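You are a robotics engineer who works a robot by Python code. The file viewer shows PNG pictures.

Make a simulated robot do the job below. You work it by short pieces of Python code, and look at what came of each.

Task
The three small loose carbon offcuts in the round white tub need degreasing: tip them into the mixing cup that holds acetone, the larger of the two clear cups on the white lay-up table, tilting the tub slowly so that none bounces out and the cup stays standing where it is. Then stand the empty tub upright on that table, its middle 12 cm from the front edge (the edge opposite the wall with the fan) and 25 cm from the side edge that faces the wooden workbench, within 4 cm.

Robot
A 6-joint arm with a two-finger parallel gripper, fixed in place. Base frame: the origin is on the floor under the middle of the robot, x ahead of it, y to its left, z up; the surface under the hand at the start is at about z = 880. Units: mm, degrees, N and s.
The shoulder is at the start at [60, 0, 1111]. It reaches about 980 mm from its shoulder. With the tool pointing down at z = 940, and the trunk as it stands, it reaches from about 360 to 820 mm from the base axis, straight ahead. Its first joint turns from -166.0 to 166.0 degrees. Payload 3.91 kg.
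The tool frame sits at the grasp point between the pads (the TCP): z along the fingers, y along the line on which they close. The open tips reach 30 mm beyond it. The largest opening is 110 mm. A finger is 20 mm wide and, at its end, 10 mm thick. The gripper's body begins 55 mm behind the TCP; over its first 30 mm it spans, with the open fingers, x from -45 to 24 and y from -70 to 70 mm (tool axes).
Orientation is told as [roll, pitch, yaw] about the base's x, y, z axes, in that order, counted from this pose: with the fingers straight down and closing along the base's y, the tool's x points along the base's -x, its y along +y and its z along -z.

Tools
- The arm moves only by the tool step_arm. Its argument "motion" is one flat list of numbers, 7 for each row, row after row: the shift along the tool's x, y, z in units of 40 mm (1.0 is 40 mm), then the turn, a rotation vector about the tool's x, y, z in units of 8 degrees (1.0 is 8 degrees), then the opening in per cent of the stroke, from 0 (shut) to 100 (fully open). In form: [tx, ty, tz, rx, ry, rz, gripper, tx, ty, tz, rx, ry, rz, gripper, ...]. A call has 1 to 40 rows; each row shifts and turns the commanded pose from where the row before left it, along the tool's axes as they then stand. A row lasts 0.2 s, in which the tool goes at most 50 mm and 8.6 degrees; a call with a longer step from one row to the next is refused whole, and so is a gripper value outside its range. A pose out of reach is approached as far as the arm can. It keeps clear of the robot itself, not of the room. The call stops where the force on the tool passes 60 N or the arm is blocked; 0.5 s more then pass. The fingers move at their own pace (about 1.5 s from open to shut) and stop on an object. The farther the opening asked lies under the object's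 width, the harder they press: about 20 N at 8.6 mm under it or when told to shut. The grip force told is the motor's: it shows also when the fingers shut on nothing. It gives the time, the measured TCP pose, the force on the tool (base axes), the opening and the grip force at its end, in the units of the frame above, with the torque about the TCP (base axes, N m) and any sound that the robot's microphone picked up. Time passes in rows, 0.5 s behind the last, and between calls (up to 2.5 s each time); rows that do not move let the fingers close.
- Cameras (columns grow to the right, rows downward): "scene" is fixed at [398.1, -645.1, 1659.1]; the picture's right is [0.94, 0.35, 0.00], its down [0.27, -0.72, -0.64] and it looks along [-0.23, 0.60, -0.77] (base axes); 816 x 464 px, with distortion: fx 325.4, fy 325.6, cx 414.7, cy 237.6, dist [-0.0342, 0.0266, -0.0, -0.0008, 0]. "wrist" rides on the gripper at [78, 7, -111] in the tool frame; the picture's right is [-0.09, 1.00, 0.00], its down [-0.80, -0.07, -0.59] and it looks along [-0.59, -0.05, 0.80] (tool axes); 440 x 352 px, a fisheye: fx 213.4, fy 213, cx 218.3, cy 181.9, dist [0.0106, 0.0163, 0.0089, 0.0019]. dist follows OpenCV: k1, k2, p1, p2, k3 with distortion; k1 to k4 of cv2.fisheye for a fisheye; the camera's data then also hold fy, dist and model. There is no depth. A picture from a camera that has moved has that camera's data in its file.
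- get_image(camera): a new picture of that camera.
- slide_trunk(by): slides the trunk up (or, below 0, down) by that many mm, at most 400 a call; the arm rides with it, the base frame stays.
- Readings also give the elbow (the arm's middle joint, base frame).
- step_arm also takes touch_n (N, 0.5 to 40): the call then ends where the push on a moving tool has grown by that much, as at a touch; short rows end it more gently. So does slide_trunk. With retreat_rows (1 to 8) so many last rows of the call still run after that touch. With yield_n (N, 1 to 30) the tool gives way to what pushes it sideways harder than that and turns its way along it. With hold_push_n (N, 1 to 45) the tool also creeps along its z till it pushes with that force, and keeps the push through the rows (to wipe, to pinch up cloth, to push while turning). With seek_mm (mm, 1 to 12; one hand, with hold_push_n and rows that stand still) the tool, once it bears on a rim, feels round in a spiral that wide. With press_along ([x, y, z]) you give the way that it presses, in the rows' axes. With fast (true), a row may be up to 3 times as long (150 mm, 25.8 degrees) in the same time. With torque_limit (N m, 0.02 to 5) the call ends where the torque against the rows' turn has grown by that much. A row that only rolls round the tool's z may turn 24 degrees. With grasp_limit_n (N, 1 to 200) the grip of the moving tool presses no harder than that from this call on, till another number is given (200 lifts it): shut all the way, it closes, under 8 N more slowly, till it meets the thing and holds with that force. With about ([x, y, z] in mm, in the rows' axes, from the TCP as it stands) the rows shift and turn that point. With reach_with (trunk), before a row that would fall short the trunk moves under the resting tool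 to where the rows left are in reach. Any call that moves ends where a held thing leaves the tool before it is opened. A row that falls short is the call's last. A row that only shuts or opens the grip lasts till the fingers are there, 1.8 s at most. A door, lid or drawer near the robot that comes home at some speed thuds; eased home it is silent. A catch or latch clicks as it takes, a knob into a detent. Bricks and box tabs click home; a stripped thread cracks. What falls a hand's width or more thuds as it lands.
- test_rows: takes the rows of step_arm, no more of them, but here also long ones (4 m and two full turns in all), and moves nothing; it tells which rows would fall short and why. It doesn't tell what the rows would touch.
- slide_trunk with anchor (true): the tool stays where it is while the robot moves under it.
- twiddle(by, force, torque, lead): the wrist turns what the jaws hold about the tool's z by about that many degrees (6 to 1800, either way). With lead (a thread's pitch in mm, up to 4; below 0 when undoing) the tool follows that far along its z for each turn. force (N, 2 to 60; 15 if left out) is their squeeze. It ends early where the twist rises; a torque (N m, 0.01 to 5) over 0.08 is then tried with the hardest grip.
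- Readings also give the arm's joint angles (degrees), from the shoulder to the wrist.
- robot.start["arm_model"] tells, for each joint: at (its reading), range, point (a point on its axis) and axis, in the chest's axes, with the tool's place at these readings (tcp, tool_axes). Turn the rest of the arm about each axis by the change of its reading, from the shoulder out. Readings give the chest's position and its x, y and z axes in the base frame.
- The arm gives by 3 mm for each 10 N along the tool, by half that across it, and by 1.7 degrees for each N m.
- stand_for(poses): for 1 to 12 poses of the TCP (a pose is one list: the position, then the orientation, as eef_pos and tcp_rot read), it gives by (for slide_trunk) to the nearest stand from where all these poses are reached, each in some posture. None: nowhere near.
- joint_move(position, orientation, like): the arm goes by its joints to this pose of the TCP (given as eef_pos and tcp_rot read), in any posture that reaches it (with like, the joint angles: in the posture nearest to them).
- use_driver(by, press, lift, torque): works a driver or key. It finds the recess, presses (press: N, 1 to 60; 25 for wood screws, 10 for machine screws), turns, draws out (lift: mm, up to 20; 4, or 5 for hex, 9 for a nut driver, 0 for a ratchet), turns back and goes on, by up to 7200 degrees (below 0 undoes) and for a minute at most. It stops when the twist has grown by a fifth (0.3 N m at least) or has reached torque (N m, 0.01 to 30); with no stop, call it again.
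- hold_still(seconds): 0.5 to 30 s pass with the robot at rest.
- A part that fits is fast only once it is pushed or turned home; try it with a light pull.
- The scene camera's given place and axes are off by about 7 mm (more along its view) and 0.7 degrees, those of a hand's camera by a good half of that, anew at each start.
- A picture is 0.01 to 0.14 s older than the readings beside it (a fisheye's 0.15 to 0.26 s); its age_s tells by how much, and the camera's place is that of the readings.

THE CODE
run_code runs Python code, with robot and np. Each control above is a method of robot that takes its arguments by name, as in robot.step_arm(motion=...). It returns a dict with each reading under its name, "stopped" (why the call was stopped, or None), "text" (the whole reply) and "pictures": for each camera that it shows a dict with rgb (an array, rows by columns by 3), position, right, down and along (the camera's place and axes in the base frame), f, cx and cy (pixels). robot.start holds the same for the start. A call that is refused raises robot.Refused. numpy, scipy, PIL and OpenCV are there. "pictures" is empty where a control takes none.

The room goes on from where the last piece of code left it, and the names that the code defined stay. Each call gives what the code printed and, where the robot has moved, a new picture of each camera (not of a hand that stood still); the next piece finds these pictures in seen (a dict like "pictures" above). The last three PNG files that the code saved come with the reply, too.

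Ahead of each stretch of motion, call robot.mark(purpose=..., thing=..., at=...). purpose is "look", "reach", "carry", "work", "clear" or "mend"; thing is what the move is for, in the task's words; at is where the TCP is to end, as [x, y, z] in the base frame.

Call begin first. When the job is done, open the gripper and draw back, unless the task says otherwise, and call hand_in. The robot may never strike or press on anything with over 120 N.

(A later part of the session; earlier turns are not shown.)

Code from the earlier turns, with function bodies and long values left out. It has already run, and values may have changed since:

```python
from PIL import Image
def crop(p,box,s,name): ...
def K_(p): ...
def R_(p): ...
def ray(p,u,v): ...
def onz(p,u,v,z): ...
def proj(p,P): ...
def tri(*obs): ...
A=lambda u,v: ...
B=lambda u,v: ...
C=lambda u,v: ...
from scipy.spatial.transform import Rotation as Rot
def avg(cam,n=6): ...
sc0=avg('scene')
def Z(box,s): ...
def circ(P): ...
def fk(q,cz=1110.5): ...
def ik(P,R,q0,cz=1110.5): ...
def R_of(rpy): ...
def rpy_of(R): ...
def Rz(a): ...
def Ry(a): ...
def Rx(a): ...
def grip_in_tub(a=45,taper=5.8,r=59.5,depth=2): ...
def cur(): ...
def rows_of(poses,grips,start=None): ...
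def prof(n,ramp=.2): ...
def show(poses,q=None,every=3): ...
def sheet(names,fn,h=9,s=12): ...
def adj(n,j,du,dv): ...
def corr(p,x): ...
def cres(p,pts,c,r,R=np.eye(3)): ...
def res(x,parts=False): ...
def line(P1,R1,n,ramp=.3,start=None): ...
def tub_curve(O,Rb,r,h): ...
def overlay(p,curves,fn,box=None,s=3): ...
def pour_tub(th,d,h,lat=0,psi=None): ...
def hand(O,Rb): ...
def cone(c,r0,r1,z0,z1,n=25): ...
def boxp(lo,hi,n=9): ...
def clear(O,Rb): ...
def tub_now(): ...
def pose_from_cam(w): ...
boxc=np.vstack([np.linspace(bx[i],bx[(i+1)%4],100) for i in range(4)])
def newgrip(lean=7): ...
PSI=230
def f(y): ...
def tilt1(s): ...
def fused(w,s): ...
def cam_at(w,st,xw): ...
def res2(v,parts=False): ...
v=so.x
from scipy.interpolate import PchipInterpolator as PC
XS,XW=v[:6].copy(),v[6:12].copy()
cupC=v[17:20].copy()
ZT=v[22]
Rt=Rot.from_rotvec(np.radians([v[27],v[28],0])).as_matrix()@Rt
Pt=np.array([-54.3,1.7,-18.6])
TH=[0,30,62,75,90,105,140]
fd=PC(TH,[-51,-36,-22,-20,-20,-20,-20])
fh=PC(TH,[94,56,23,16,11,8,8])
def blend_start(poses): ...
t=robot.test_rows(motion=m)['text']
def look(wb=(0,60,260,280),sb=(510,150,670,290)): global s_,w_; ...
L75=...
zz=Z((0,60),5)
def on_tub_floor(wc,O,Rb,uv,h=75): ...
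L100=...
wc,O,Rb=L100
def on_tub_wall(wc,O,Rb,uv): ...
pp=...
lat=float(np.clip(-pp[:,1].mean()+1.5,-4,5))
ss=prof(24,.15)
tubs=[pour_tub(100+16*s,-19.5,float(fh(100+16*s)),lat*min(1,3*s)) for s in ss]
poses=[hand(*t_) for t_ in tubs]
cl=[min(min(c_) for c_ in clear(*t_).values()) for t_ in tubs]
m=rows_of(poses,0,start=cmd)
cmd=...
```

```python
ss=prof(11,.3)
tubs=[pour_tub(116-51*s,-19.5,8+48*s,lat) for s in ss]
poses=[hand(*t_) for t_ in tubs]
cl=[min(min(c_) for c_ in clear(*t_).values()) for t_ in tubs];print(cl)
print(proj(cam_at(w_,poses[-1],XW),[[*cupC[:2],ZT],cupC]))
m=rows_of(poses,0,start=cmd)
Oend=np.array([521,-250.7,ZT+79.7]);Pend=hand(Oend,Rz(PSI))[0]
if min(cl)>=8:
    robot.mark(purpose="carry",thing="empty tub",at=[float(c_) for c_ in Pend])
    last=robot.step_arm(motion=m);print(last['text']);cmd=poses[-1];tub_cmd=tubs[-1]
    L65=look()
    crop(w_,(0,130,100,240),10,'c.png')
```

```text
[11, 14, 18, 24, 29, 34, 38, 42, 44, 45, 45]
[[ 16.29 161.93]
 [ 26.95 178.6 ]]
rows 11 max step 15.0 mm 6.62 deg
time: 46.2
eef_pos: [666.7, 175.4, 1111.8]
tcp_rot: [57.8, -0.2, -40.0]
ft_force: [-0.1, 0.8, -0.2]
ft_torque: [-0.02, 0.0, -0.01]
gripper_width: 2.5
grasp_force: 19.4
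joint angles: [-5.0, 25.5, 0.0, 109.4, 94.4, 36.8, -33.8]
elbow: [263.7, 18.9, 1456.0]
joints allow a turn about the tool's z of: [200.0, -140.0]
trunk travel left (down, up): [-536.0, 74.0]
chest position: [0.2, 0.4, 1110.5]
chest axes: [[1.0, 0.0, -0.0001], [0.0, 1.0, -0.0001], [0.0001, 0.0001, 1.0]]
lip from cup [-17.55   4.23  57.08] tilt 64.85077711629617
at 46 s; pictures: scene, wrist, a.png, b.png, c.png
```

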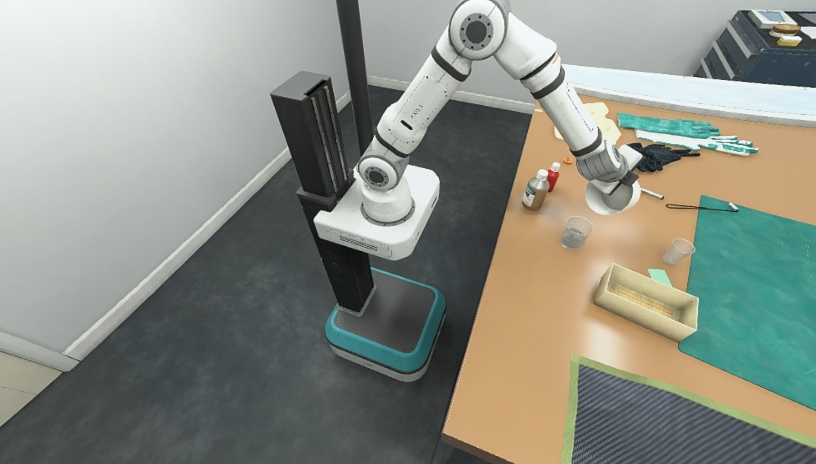

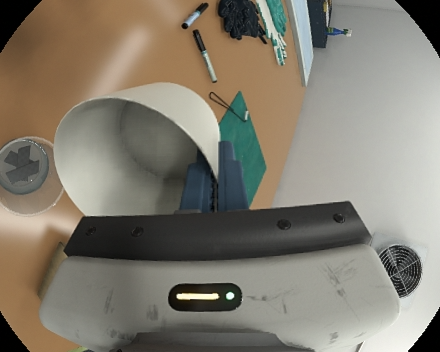

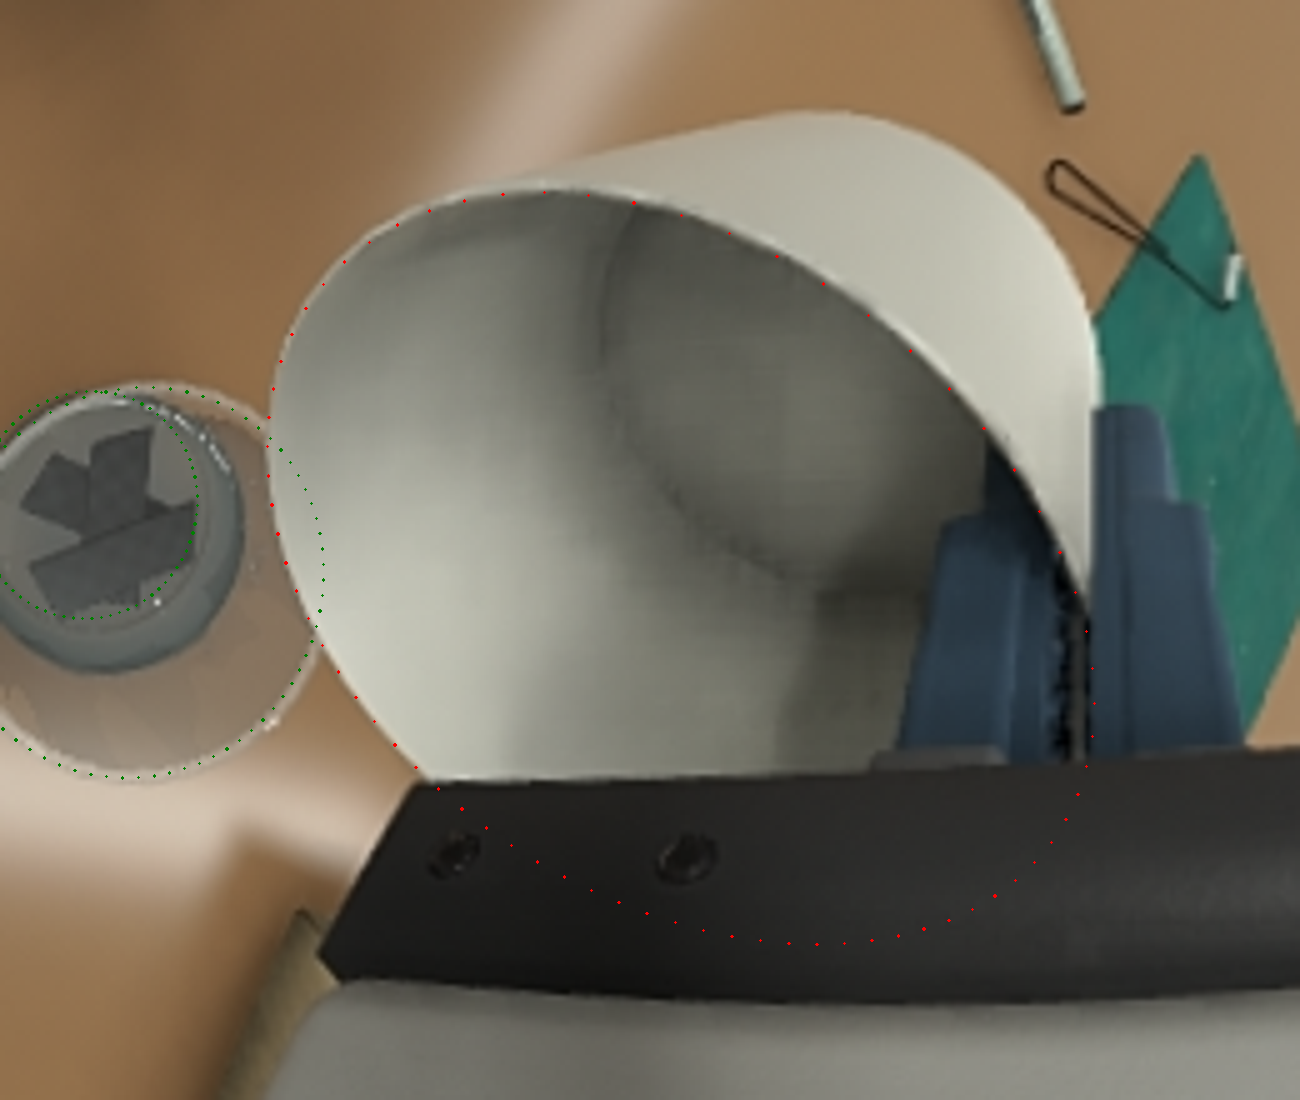

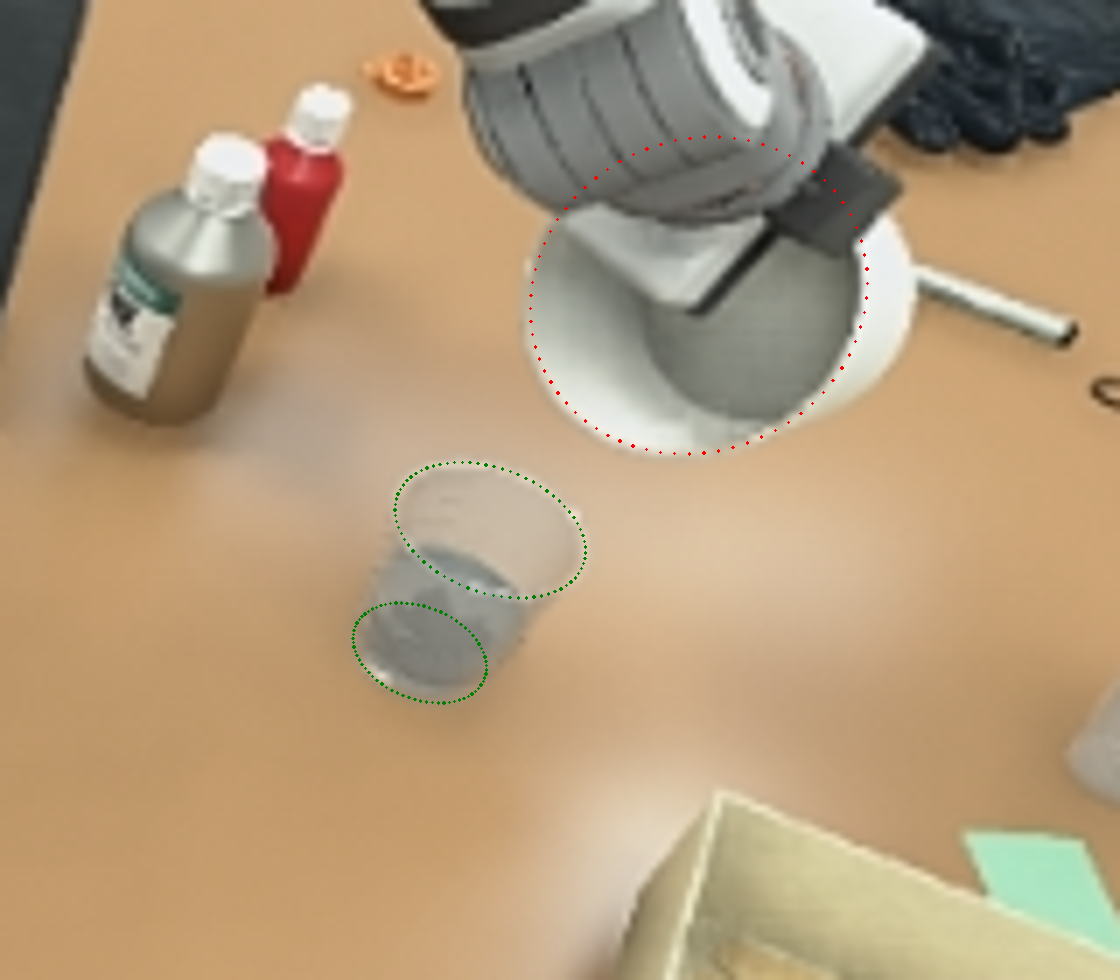

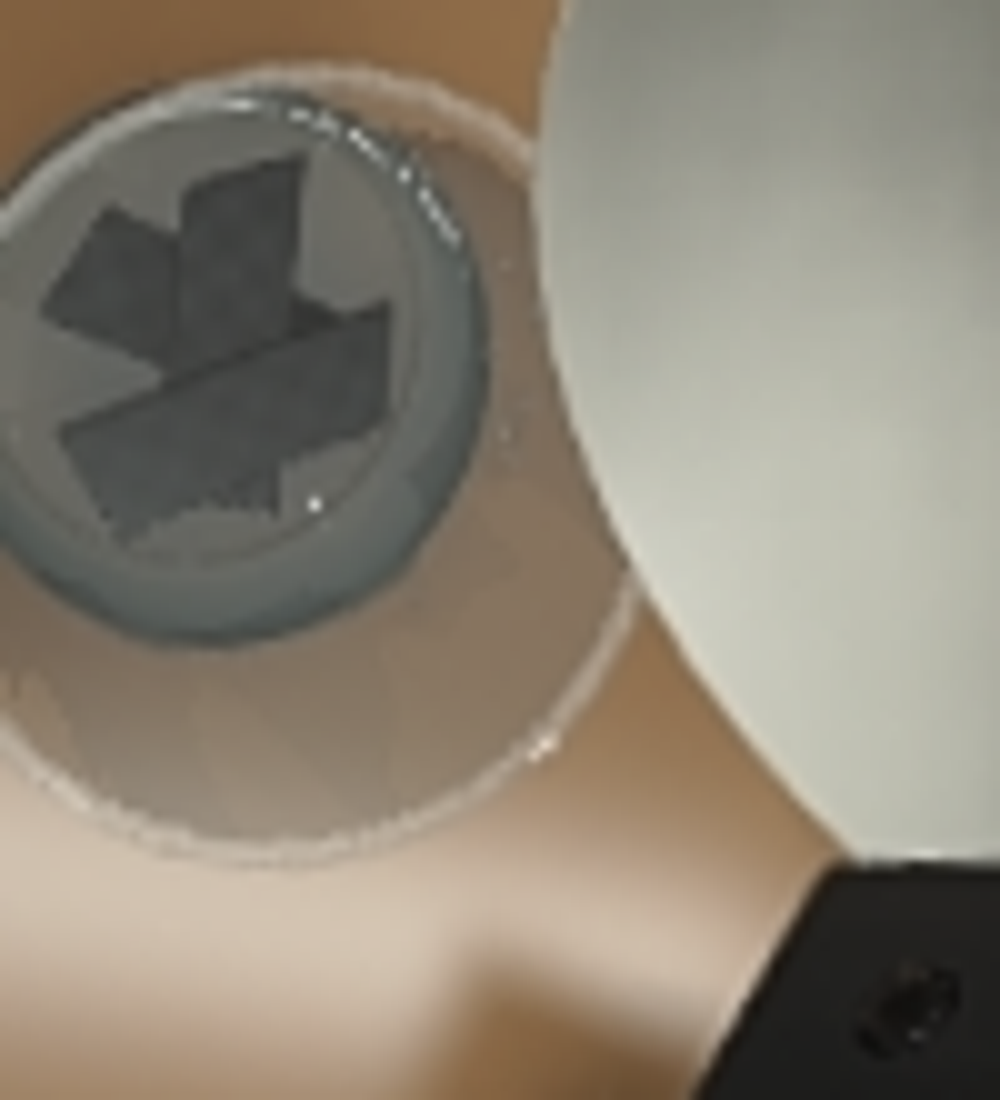

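```python
Os,Rs=tub_cmd;Oe=Oend+[0,0,7];tubs=[];n=26
sr=np.r_[prof(18,.3),np.ones(n-18)]
for a,b in zip(prof(n,.3),sr):
    c1=Os+[-30,-130,55];c2=Oe+[10,40,150]
    tubs.append(((1-a)**3*Os+3*a*(1-a)**2*c1+3*a*a*(1-a)*c2+a**3*Oe,Rz(PSI)@Ry(65*(1-b))))
poses=[hand(*t_) for t_ in tubs]
cl=[min(min(c_) for k_,c_ in clear(*t_).items() if k_!='table') for t_ in tubs];print(cl);show(poses,every=4)
m=rows_of(poses,0,start=cmd);t=robot.test_rows(motion=m)['text'];print(t)
if min(cl)>=30 and 'every row is in reach' in t:
    robot.mark(purpose="carry",thing="empty tub",at=[float(c_) for c_ in Pend])
    last=robot.step_arm(motion=m);print(last['text']);cmd=poses[-1]
    if last['stopped'] is None:
        poses=[(cmd[0]-[0,0,1.5*(i+1)],cmd[1]) for i in range(7)]
        last=robot.step_arm(motion=rows_of(poses,0,start=cmd),touch_n=2.5);print(last['text']);print(Pend)
        Lp=look(sb=(430,260,630,464))
```

```text
[45, 45, 44, 41, 34, 34, 37, 43, 57, 72, 85, 86, 87, 91, 100, 112, 118, 127, 127, 121, 117, 114, 112, 110, 110, 110]
0 [ 667.74  174.77 1111.32] [ -4.85  25.81   0.   108.99  94.24  36.79 -33.24] 0.0
4 [ 664.89  149.2  1113.76] [ -4.08  24.36   0.   104.65  66.62  34.09  -7.84] 0.0
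8 [ 643.59   61.17 1113.17] [ 0.66 23.31  0.   98.82 28.05 44.5  21.62] 0.0
12 [ 611.23  -44.08 1088.46] [ 6.03 25.74  0.   95.89  4.67 55.59 31.57] 0.0
16 [ 579.38 -139.12 1043.15] [12.66 29.55  0.   97.61 -7.49 56.05 31.82] 0.0
20 [ 560.66 -197.93  980.73] [ 19.08  34.5    0.   100.47  -9.    47.7   27.27] 0.0
24 [ 557.23 -210.1   949.25] [ 20.4   37.54   0.   100.99  -9.66  44.05  26.83] 0.0
25 [ 557.21 -210.2   948.89] [ 20.41  37.57   0.   100.99  -9.66  44.01  26.83] 0.0
rows 26 max step 29.0 mm 5.16 deg
every row is in reach
time: 51.7
eef_pos: [555.8, -212.2, 951.0]
tcp_rot: [-7.2, -0.6, -39.7]
ft_force: [-0.7, 1.0, -0.6]
ft_torque: [-0.02, 0.01, 0.02]
gripper_width: 2.7
grasp_force: 19.8
joint angles: [20.5, 37.1, 0.0, 101.5, -10.0, 43.5, 26.7]
elbow: [314.0, -96.9, 1405.4]
joints allow a turn about the tool's z of: [140.0, -200.0]
trunk travel left (down, up): [-536.0, 74.0]
chest position: [0.3, 0.3, 1110.5]
chest axes: [[1.0, 0.0, -0.0002], [0.0, 1.0, 0.0001], [0.0002, -0.0001, 1.0]]
rows 7 max step 1.5 mm 0.0 deg
time: 53.3
eef_pos: [557.1, -212.2, 941.1]
tcp_rot: [-7.2, -0.6, -39.8]
ft_force: [0.3, 0.5, 1.5]
ft_torque: [0.04, 0.15, 0.0]
gripper_width: 2.7
grasp_force: 20.8
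joint angles: [20.4, 38.2, 0.0, 101.4, -10.3, 42.8, 27.1]
elbow: [320.2, -96.4, 1402.5]
joints allow a turn about the tool's z of: [140.0, -200.0]
trunk travel left (down, up): [-536.0, 74.0]
chest position: [0.2, 0.4, 1110.6]
chest axes: [[1.0, 0.0, -0.0001], [0.0, 1.0, -0.0001], [0.0001, 0.0001, 1.0]]
[ 557.21 -210.2   941.89]
lip from cup [397.   169.85  -0.63] tilt 0.39944363151630025
at 53 s; pictures: scene, wrist, a.png, b.png
```

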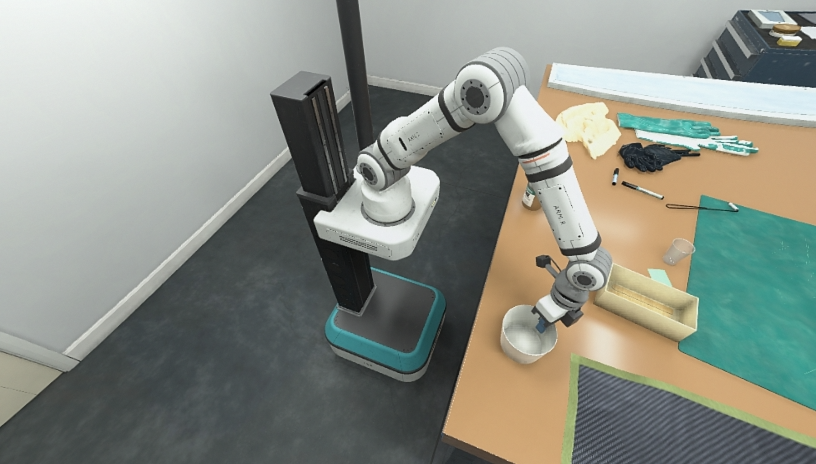

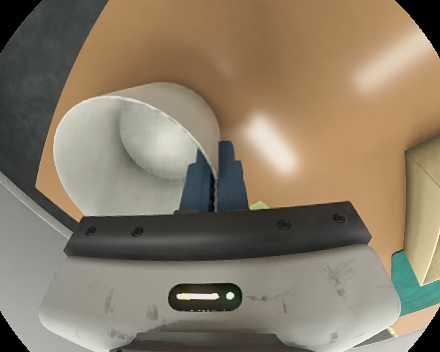

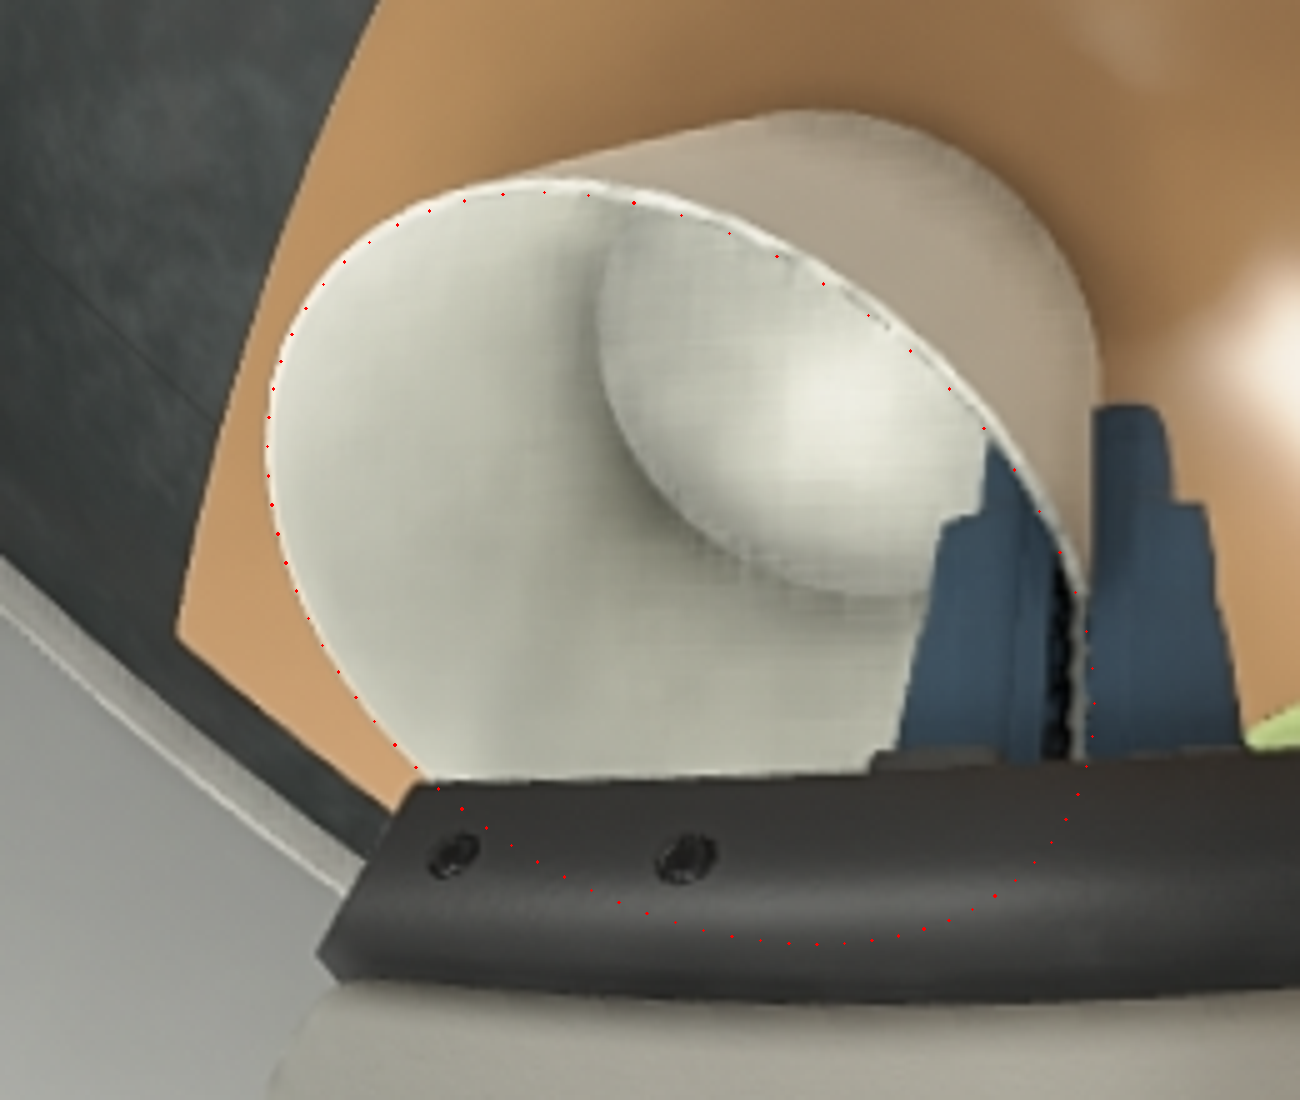

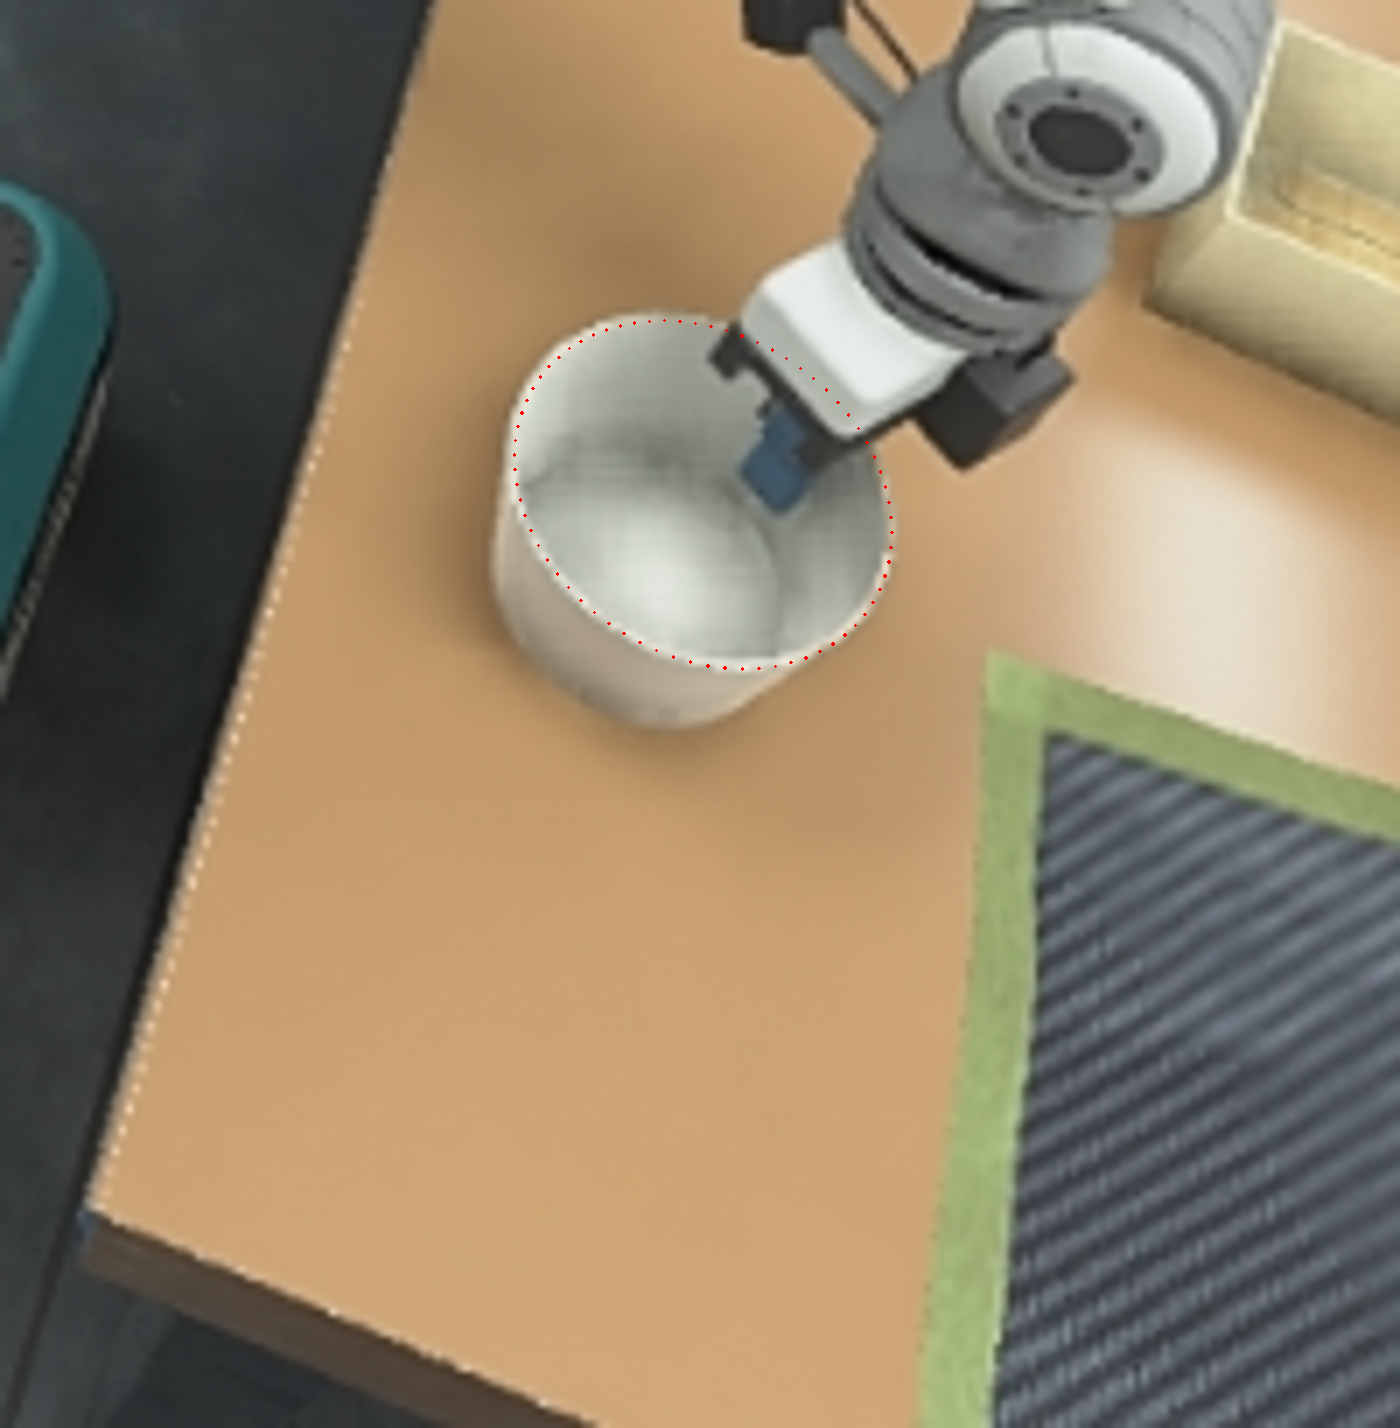

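```python
P0,R0=cur();up=line(P0-R0[:,2]*190,R0,11,.35)
g=[30]+[30 if np.linalg.norm(p-P0)<95 else 100 for p,_ in up]
robot.mark(purpose="clear",thing="empty tub",at=[float(c_) for c_ in up[-1][0]])
last=robot.step_arm(motion=rows_of([(P0,R0)]+up,g));print(last['text'])
s_=avg('scene');w_=avg('wrist');cs=corr(s_,XS);wc=cam_at(w_,fused(w_,cur()),XW)
edge=np.vstack([np.linspace([401,-500.8,ZT],[401,100,ZT],300),np.linspace([401,-500.8,ZT],[800,-500.8,ZT],200)])
cv=[(tub_curve(Oend,np.eye(3),59,0),'red'),(tub_curve(Oend,np.eye(3),50,79.7),'blue'),(edge,'red'),(boxc,'red'),(tub_curve(cupC,np.eye(3),37.3,0),'green')]
overlay(cs,cv,'a.png',(420,150,720,464),4);overlay(wc,cv,'b.png',None,3)
a_=s_['rgb']*(sc0['rgb'][200:,:300].mean()/s_['rgb'][200:,:300].mean())
Image.fromarray(np.clip(np.abs(a_-sc0['rgb'])*4,0,255).astype(np.uint8)).crop((400,0,816,464)).resize((1040,1160)).save('c.png')
```

```text
rows 12 max step 26.6 mm 0.0 deg
time: 56.8
eef_pos: [571.3, -192.4, 1129.5]
tcp_rot: [-7.0, -0.6, -39.7]
ft_force: [0.6, -0.2, -0.2]
ft_torque: [0.01, 0.02, -0.01]
gripper_width: 109.6
grasp_force: 0.0
joint angles: [18.1, 24.8, 0.0, 90.8, -7.4, 66.6, 24.8]
elbow: [254.8, -64.0, 1459.3]
joints allow a turn about the tool's z of: [140.0, -190.0]
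trunk travel left (down, up): [-536.0, 74.0]
chest position: [0.3, 0.3, 1110.5]
chest axes: [[1.0, 0.0, -0.0002], [0.0, 1.0, 0.0], [0.0002, 0.0, 1.0]]
at 57 s; pictures: scene, wrist, a.png, b.png, c.png
```

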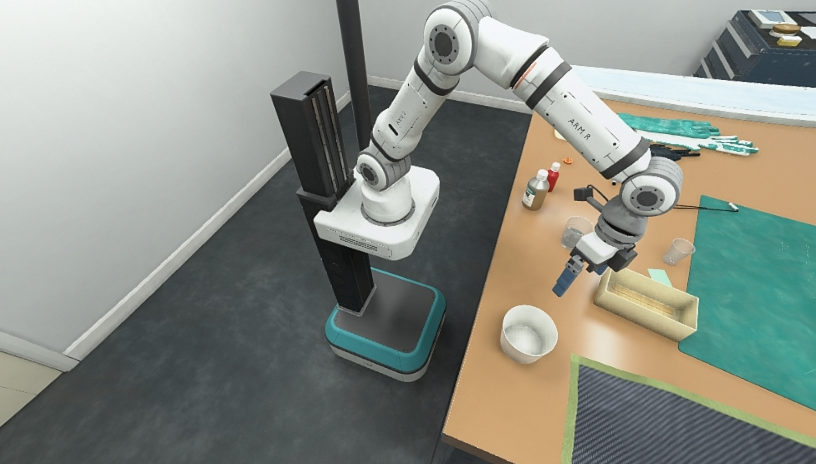

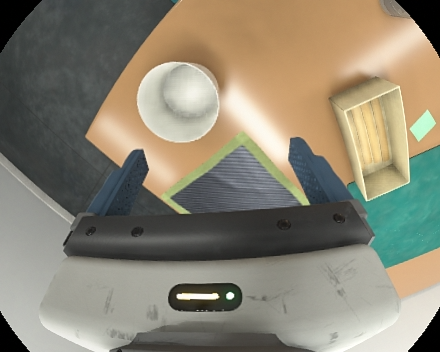

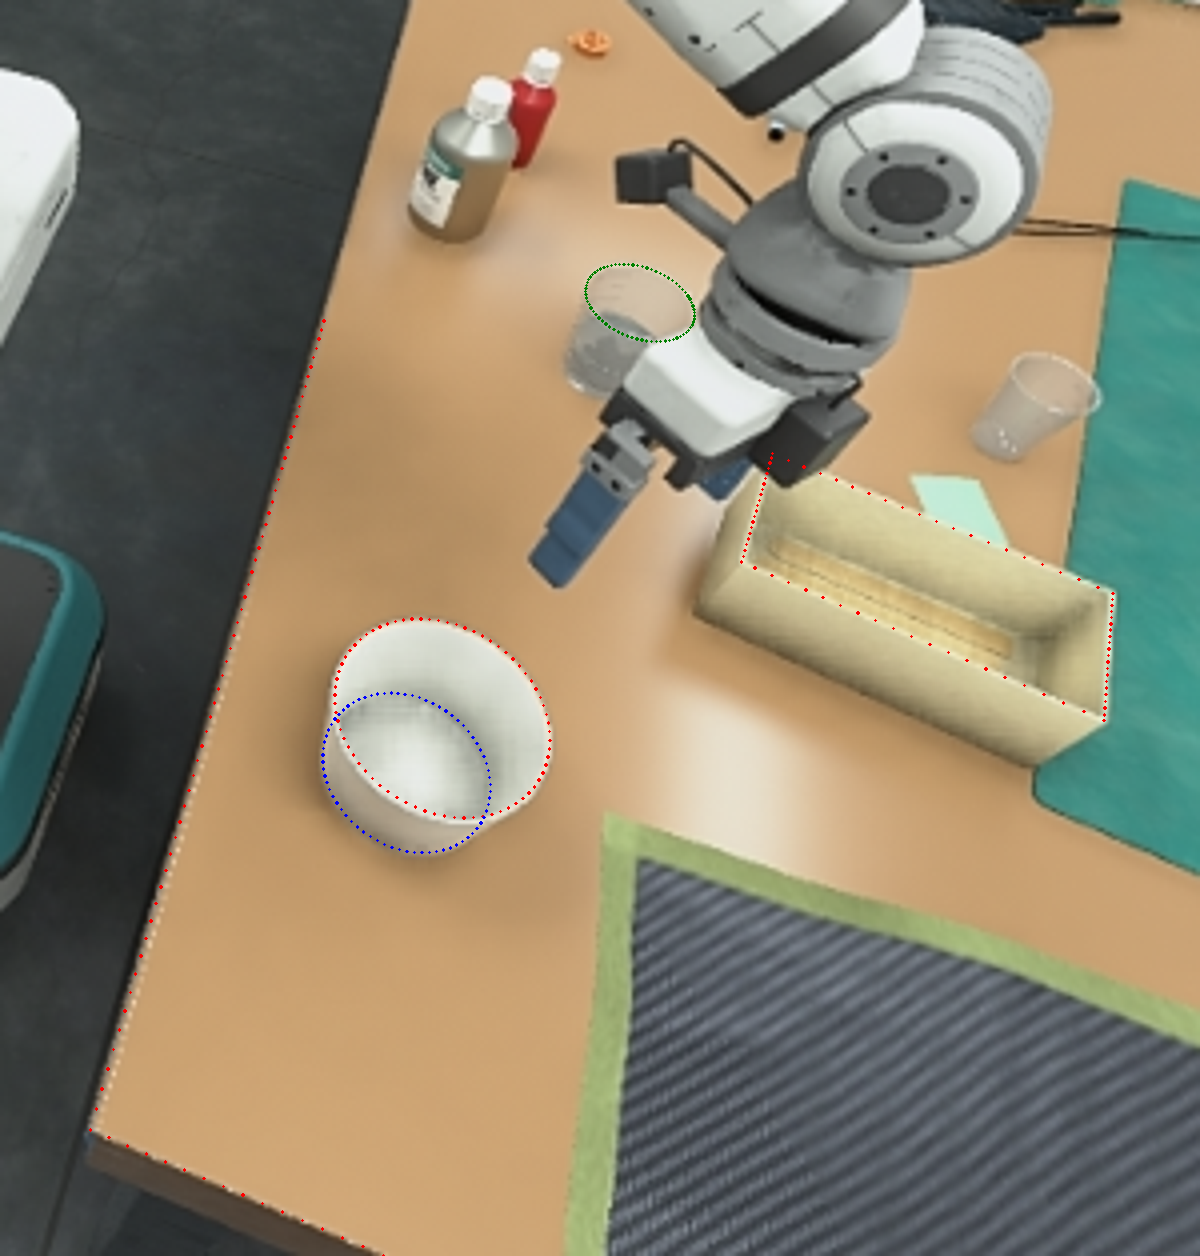

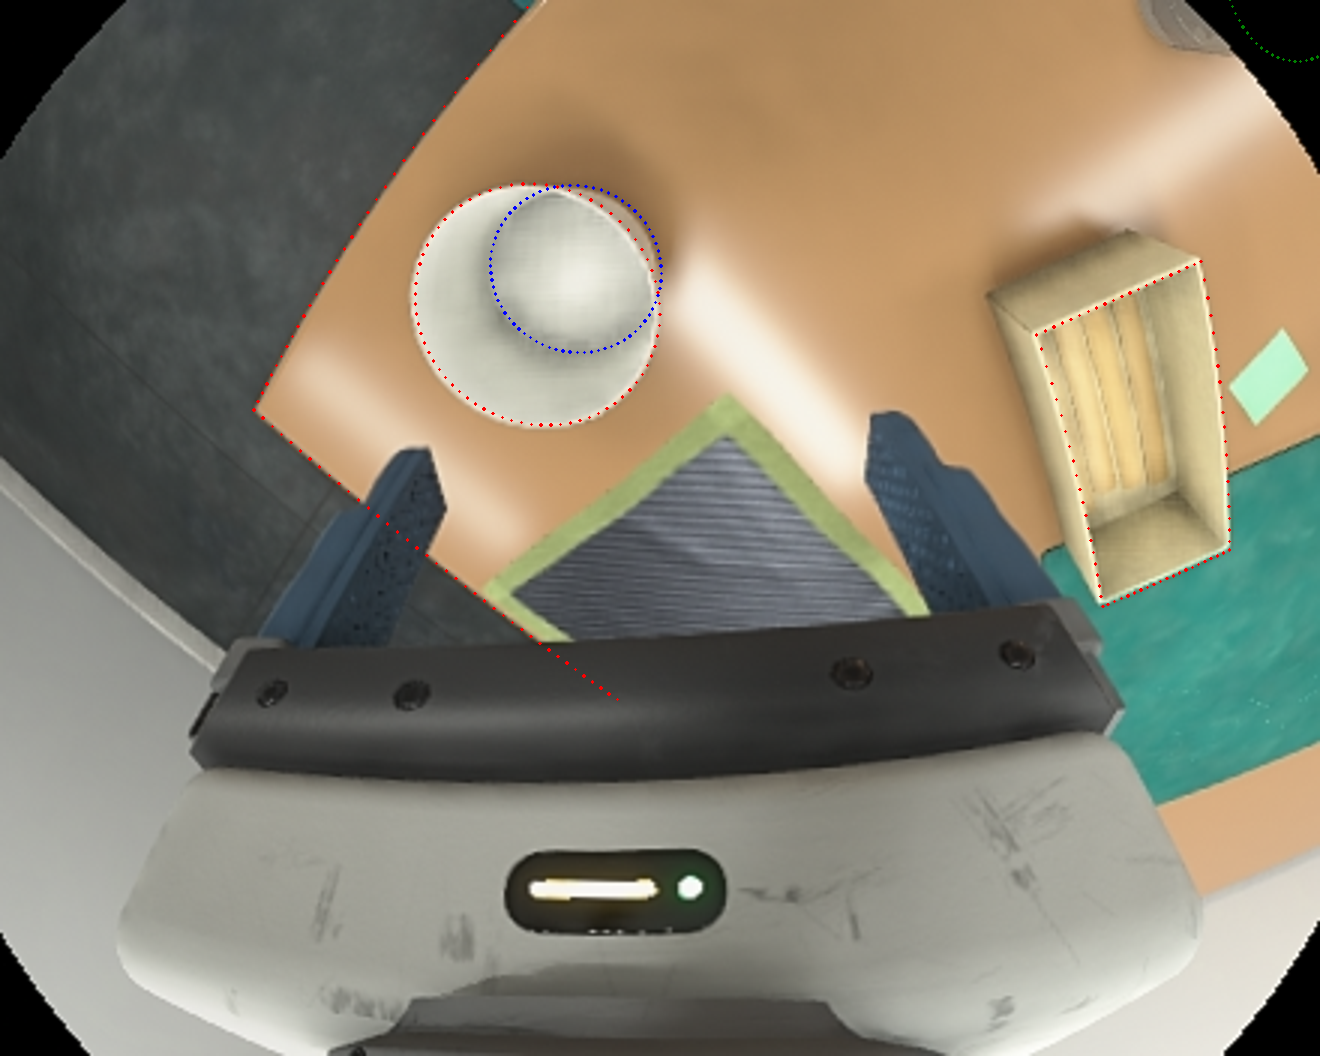

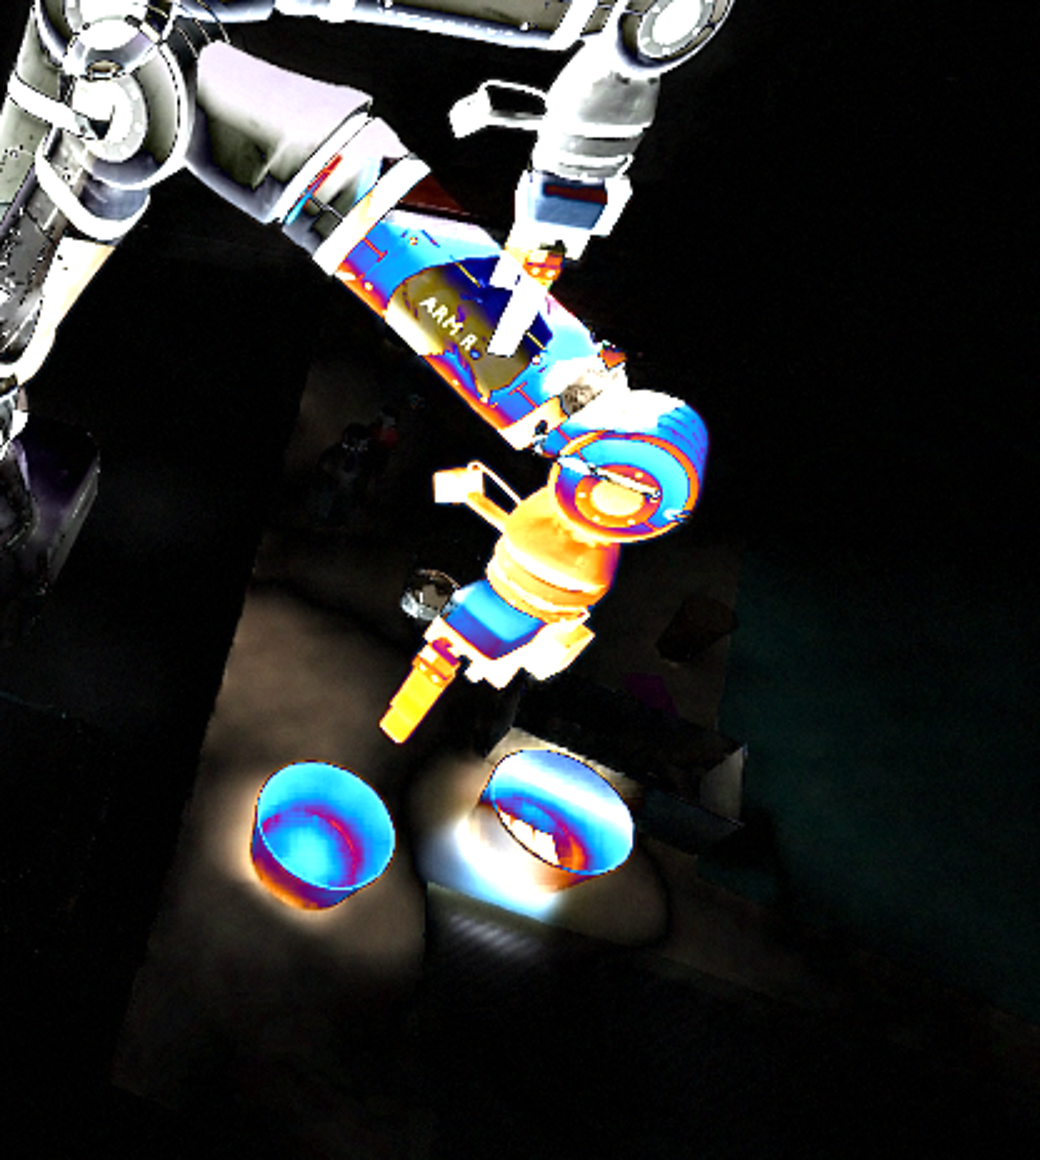

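Request:
hand_in()

```text
Handed in.
```

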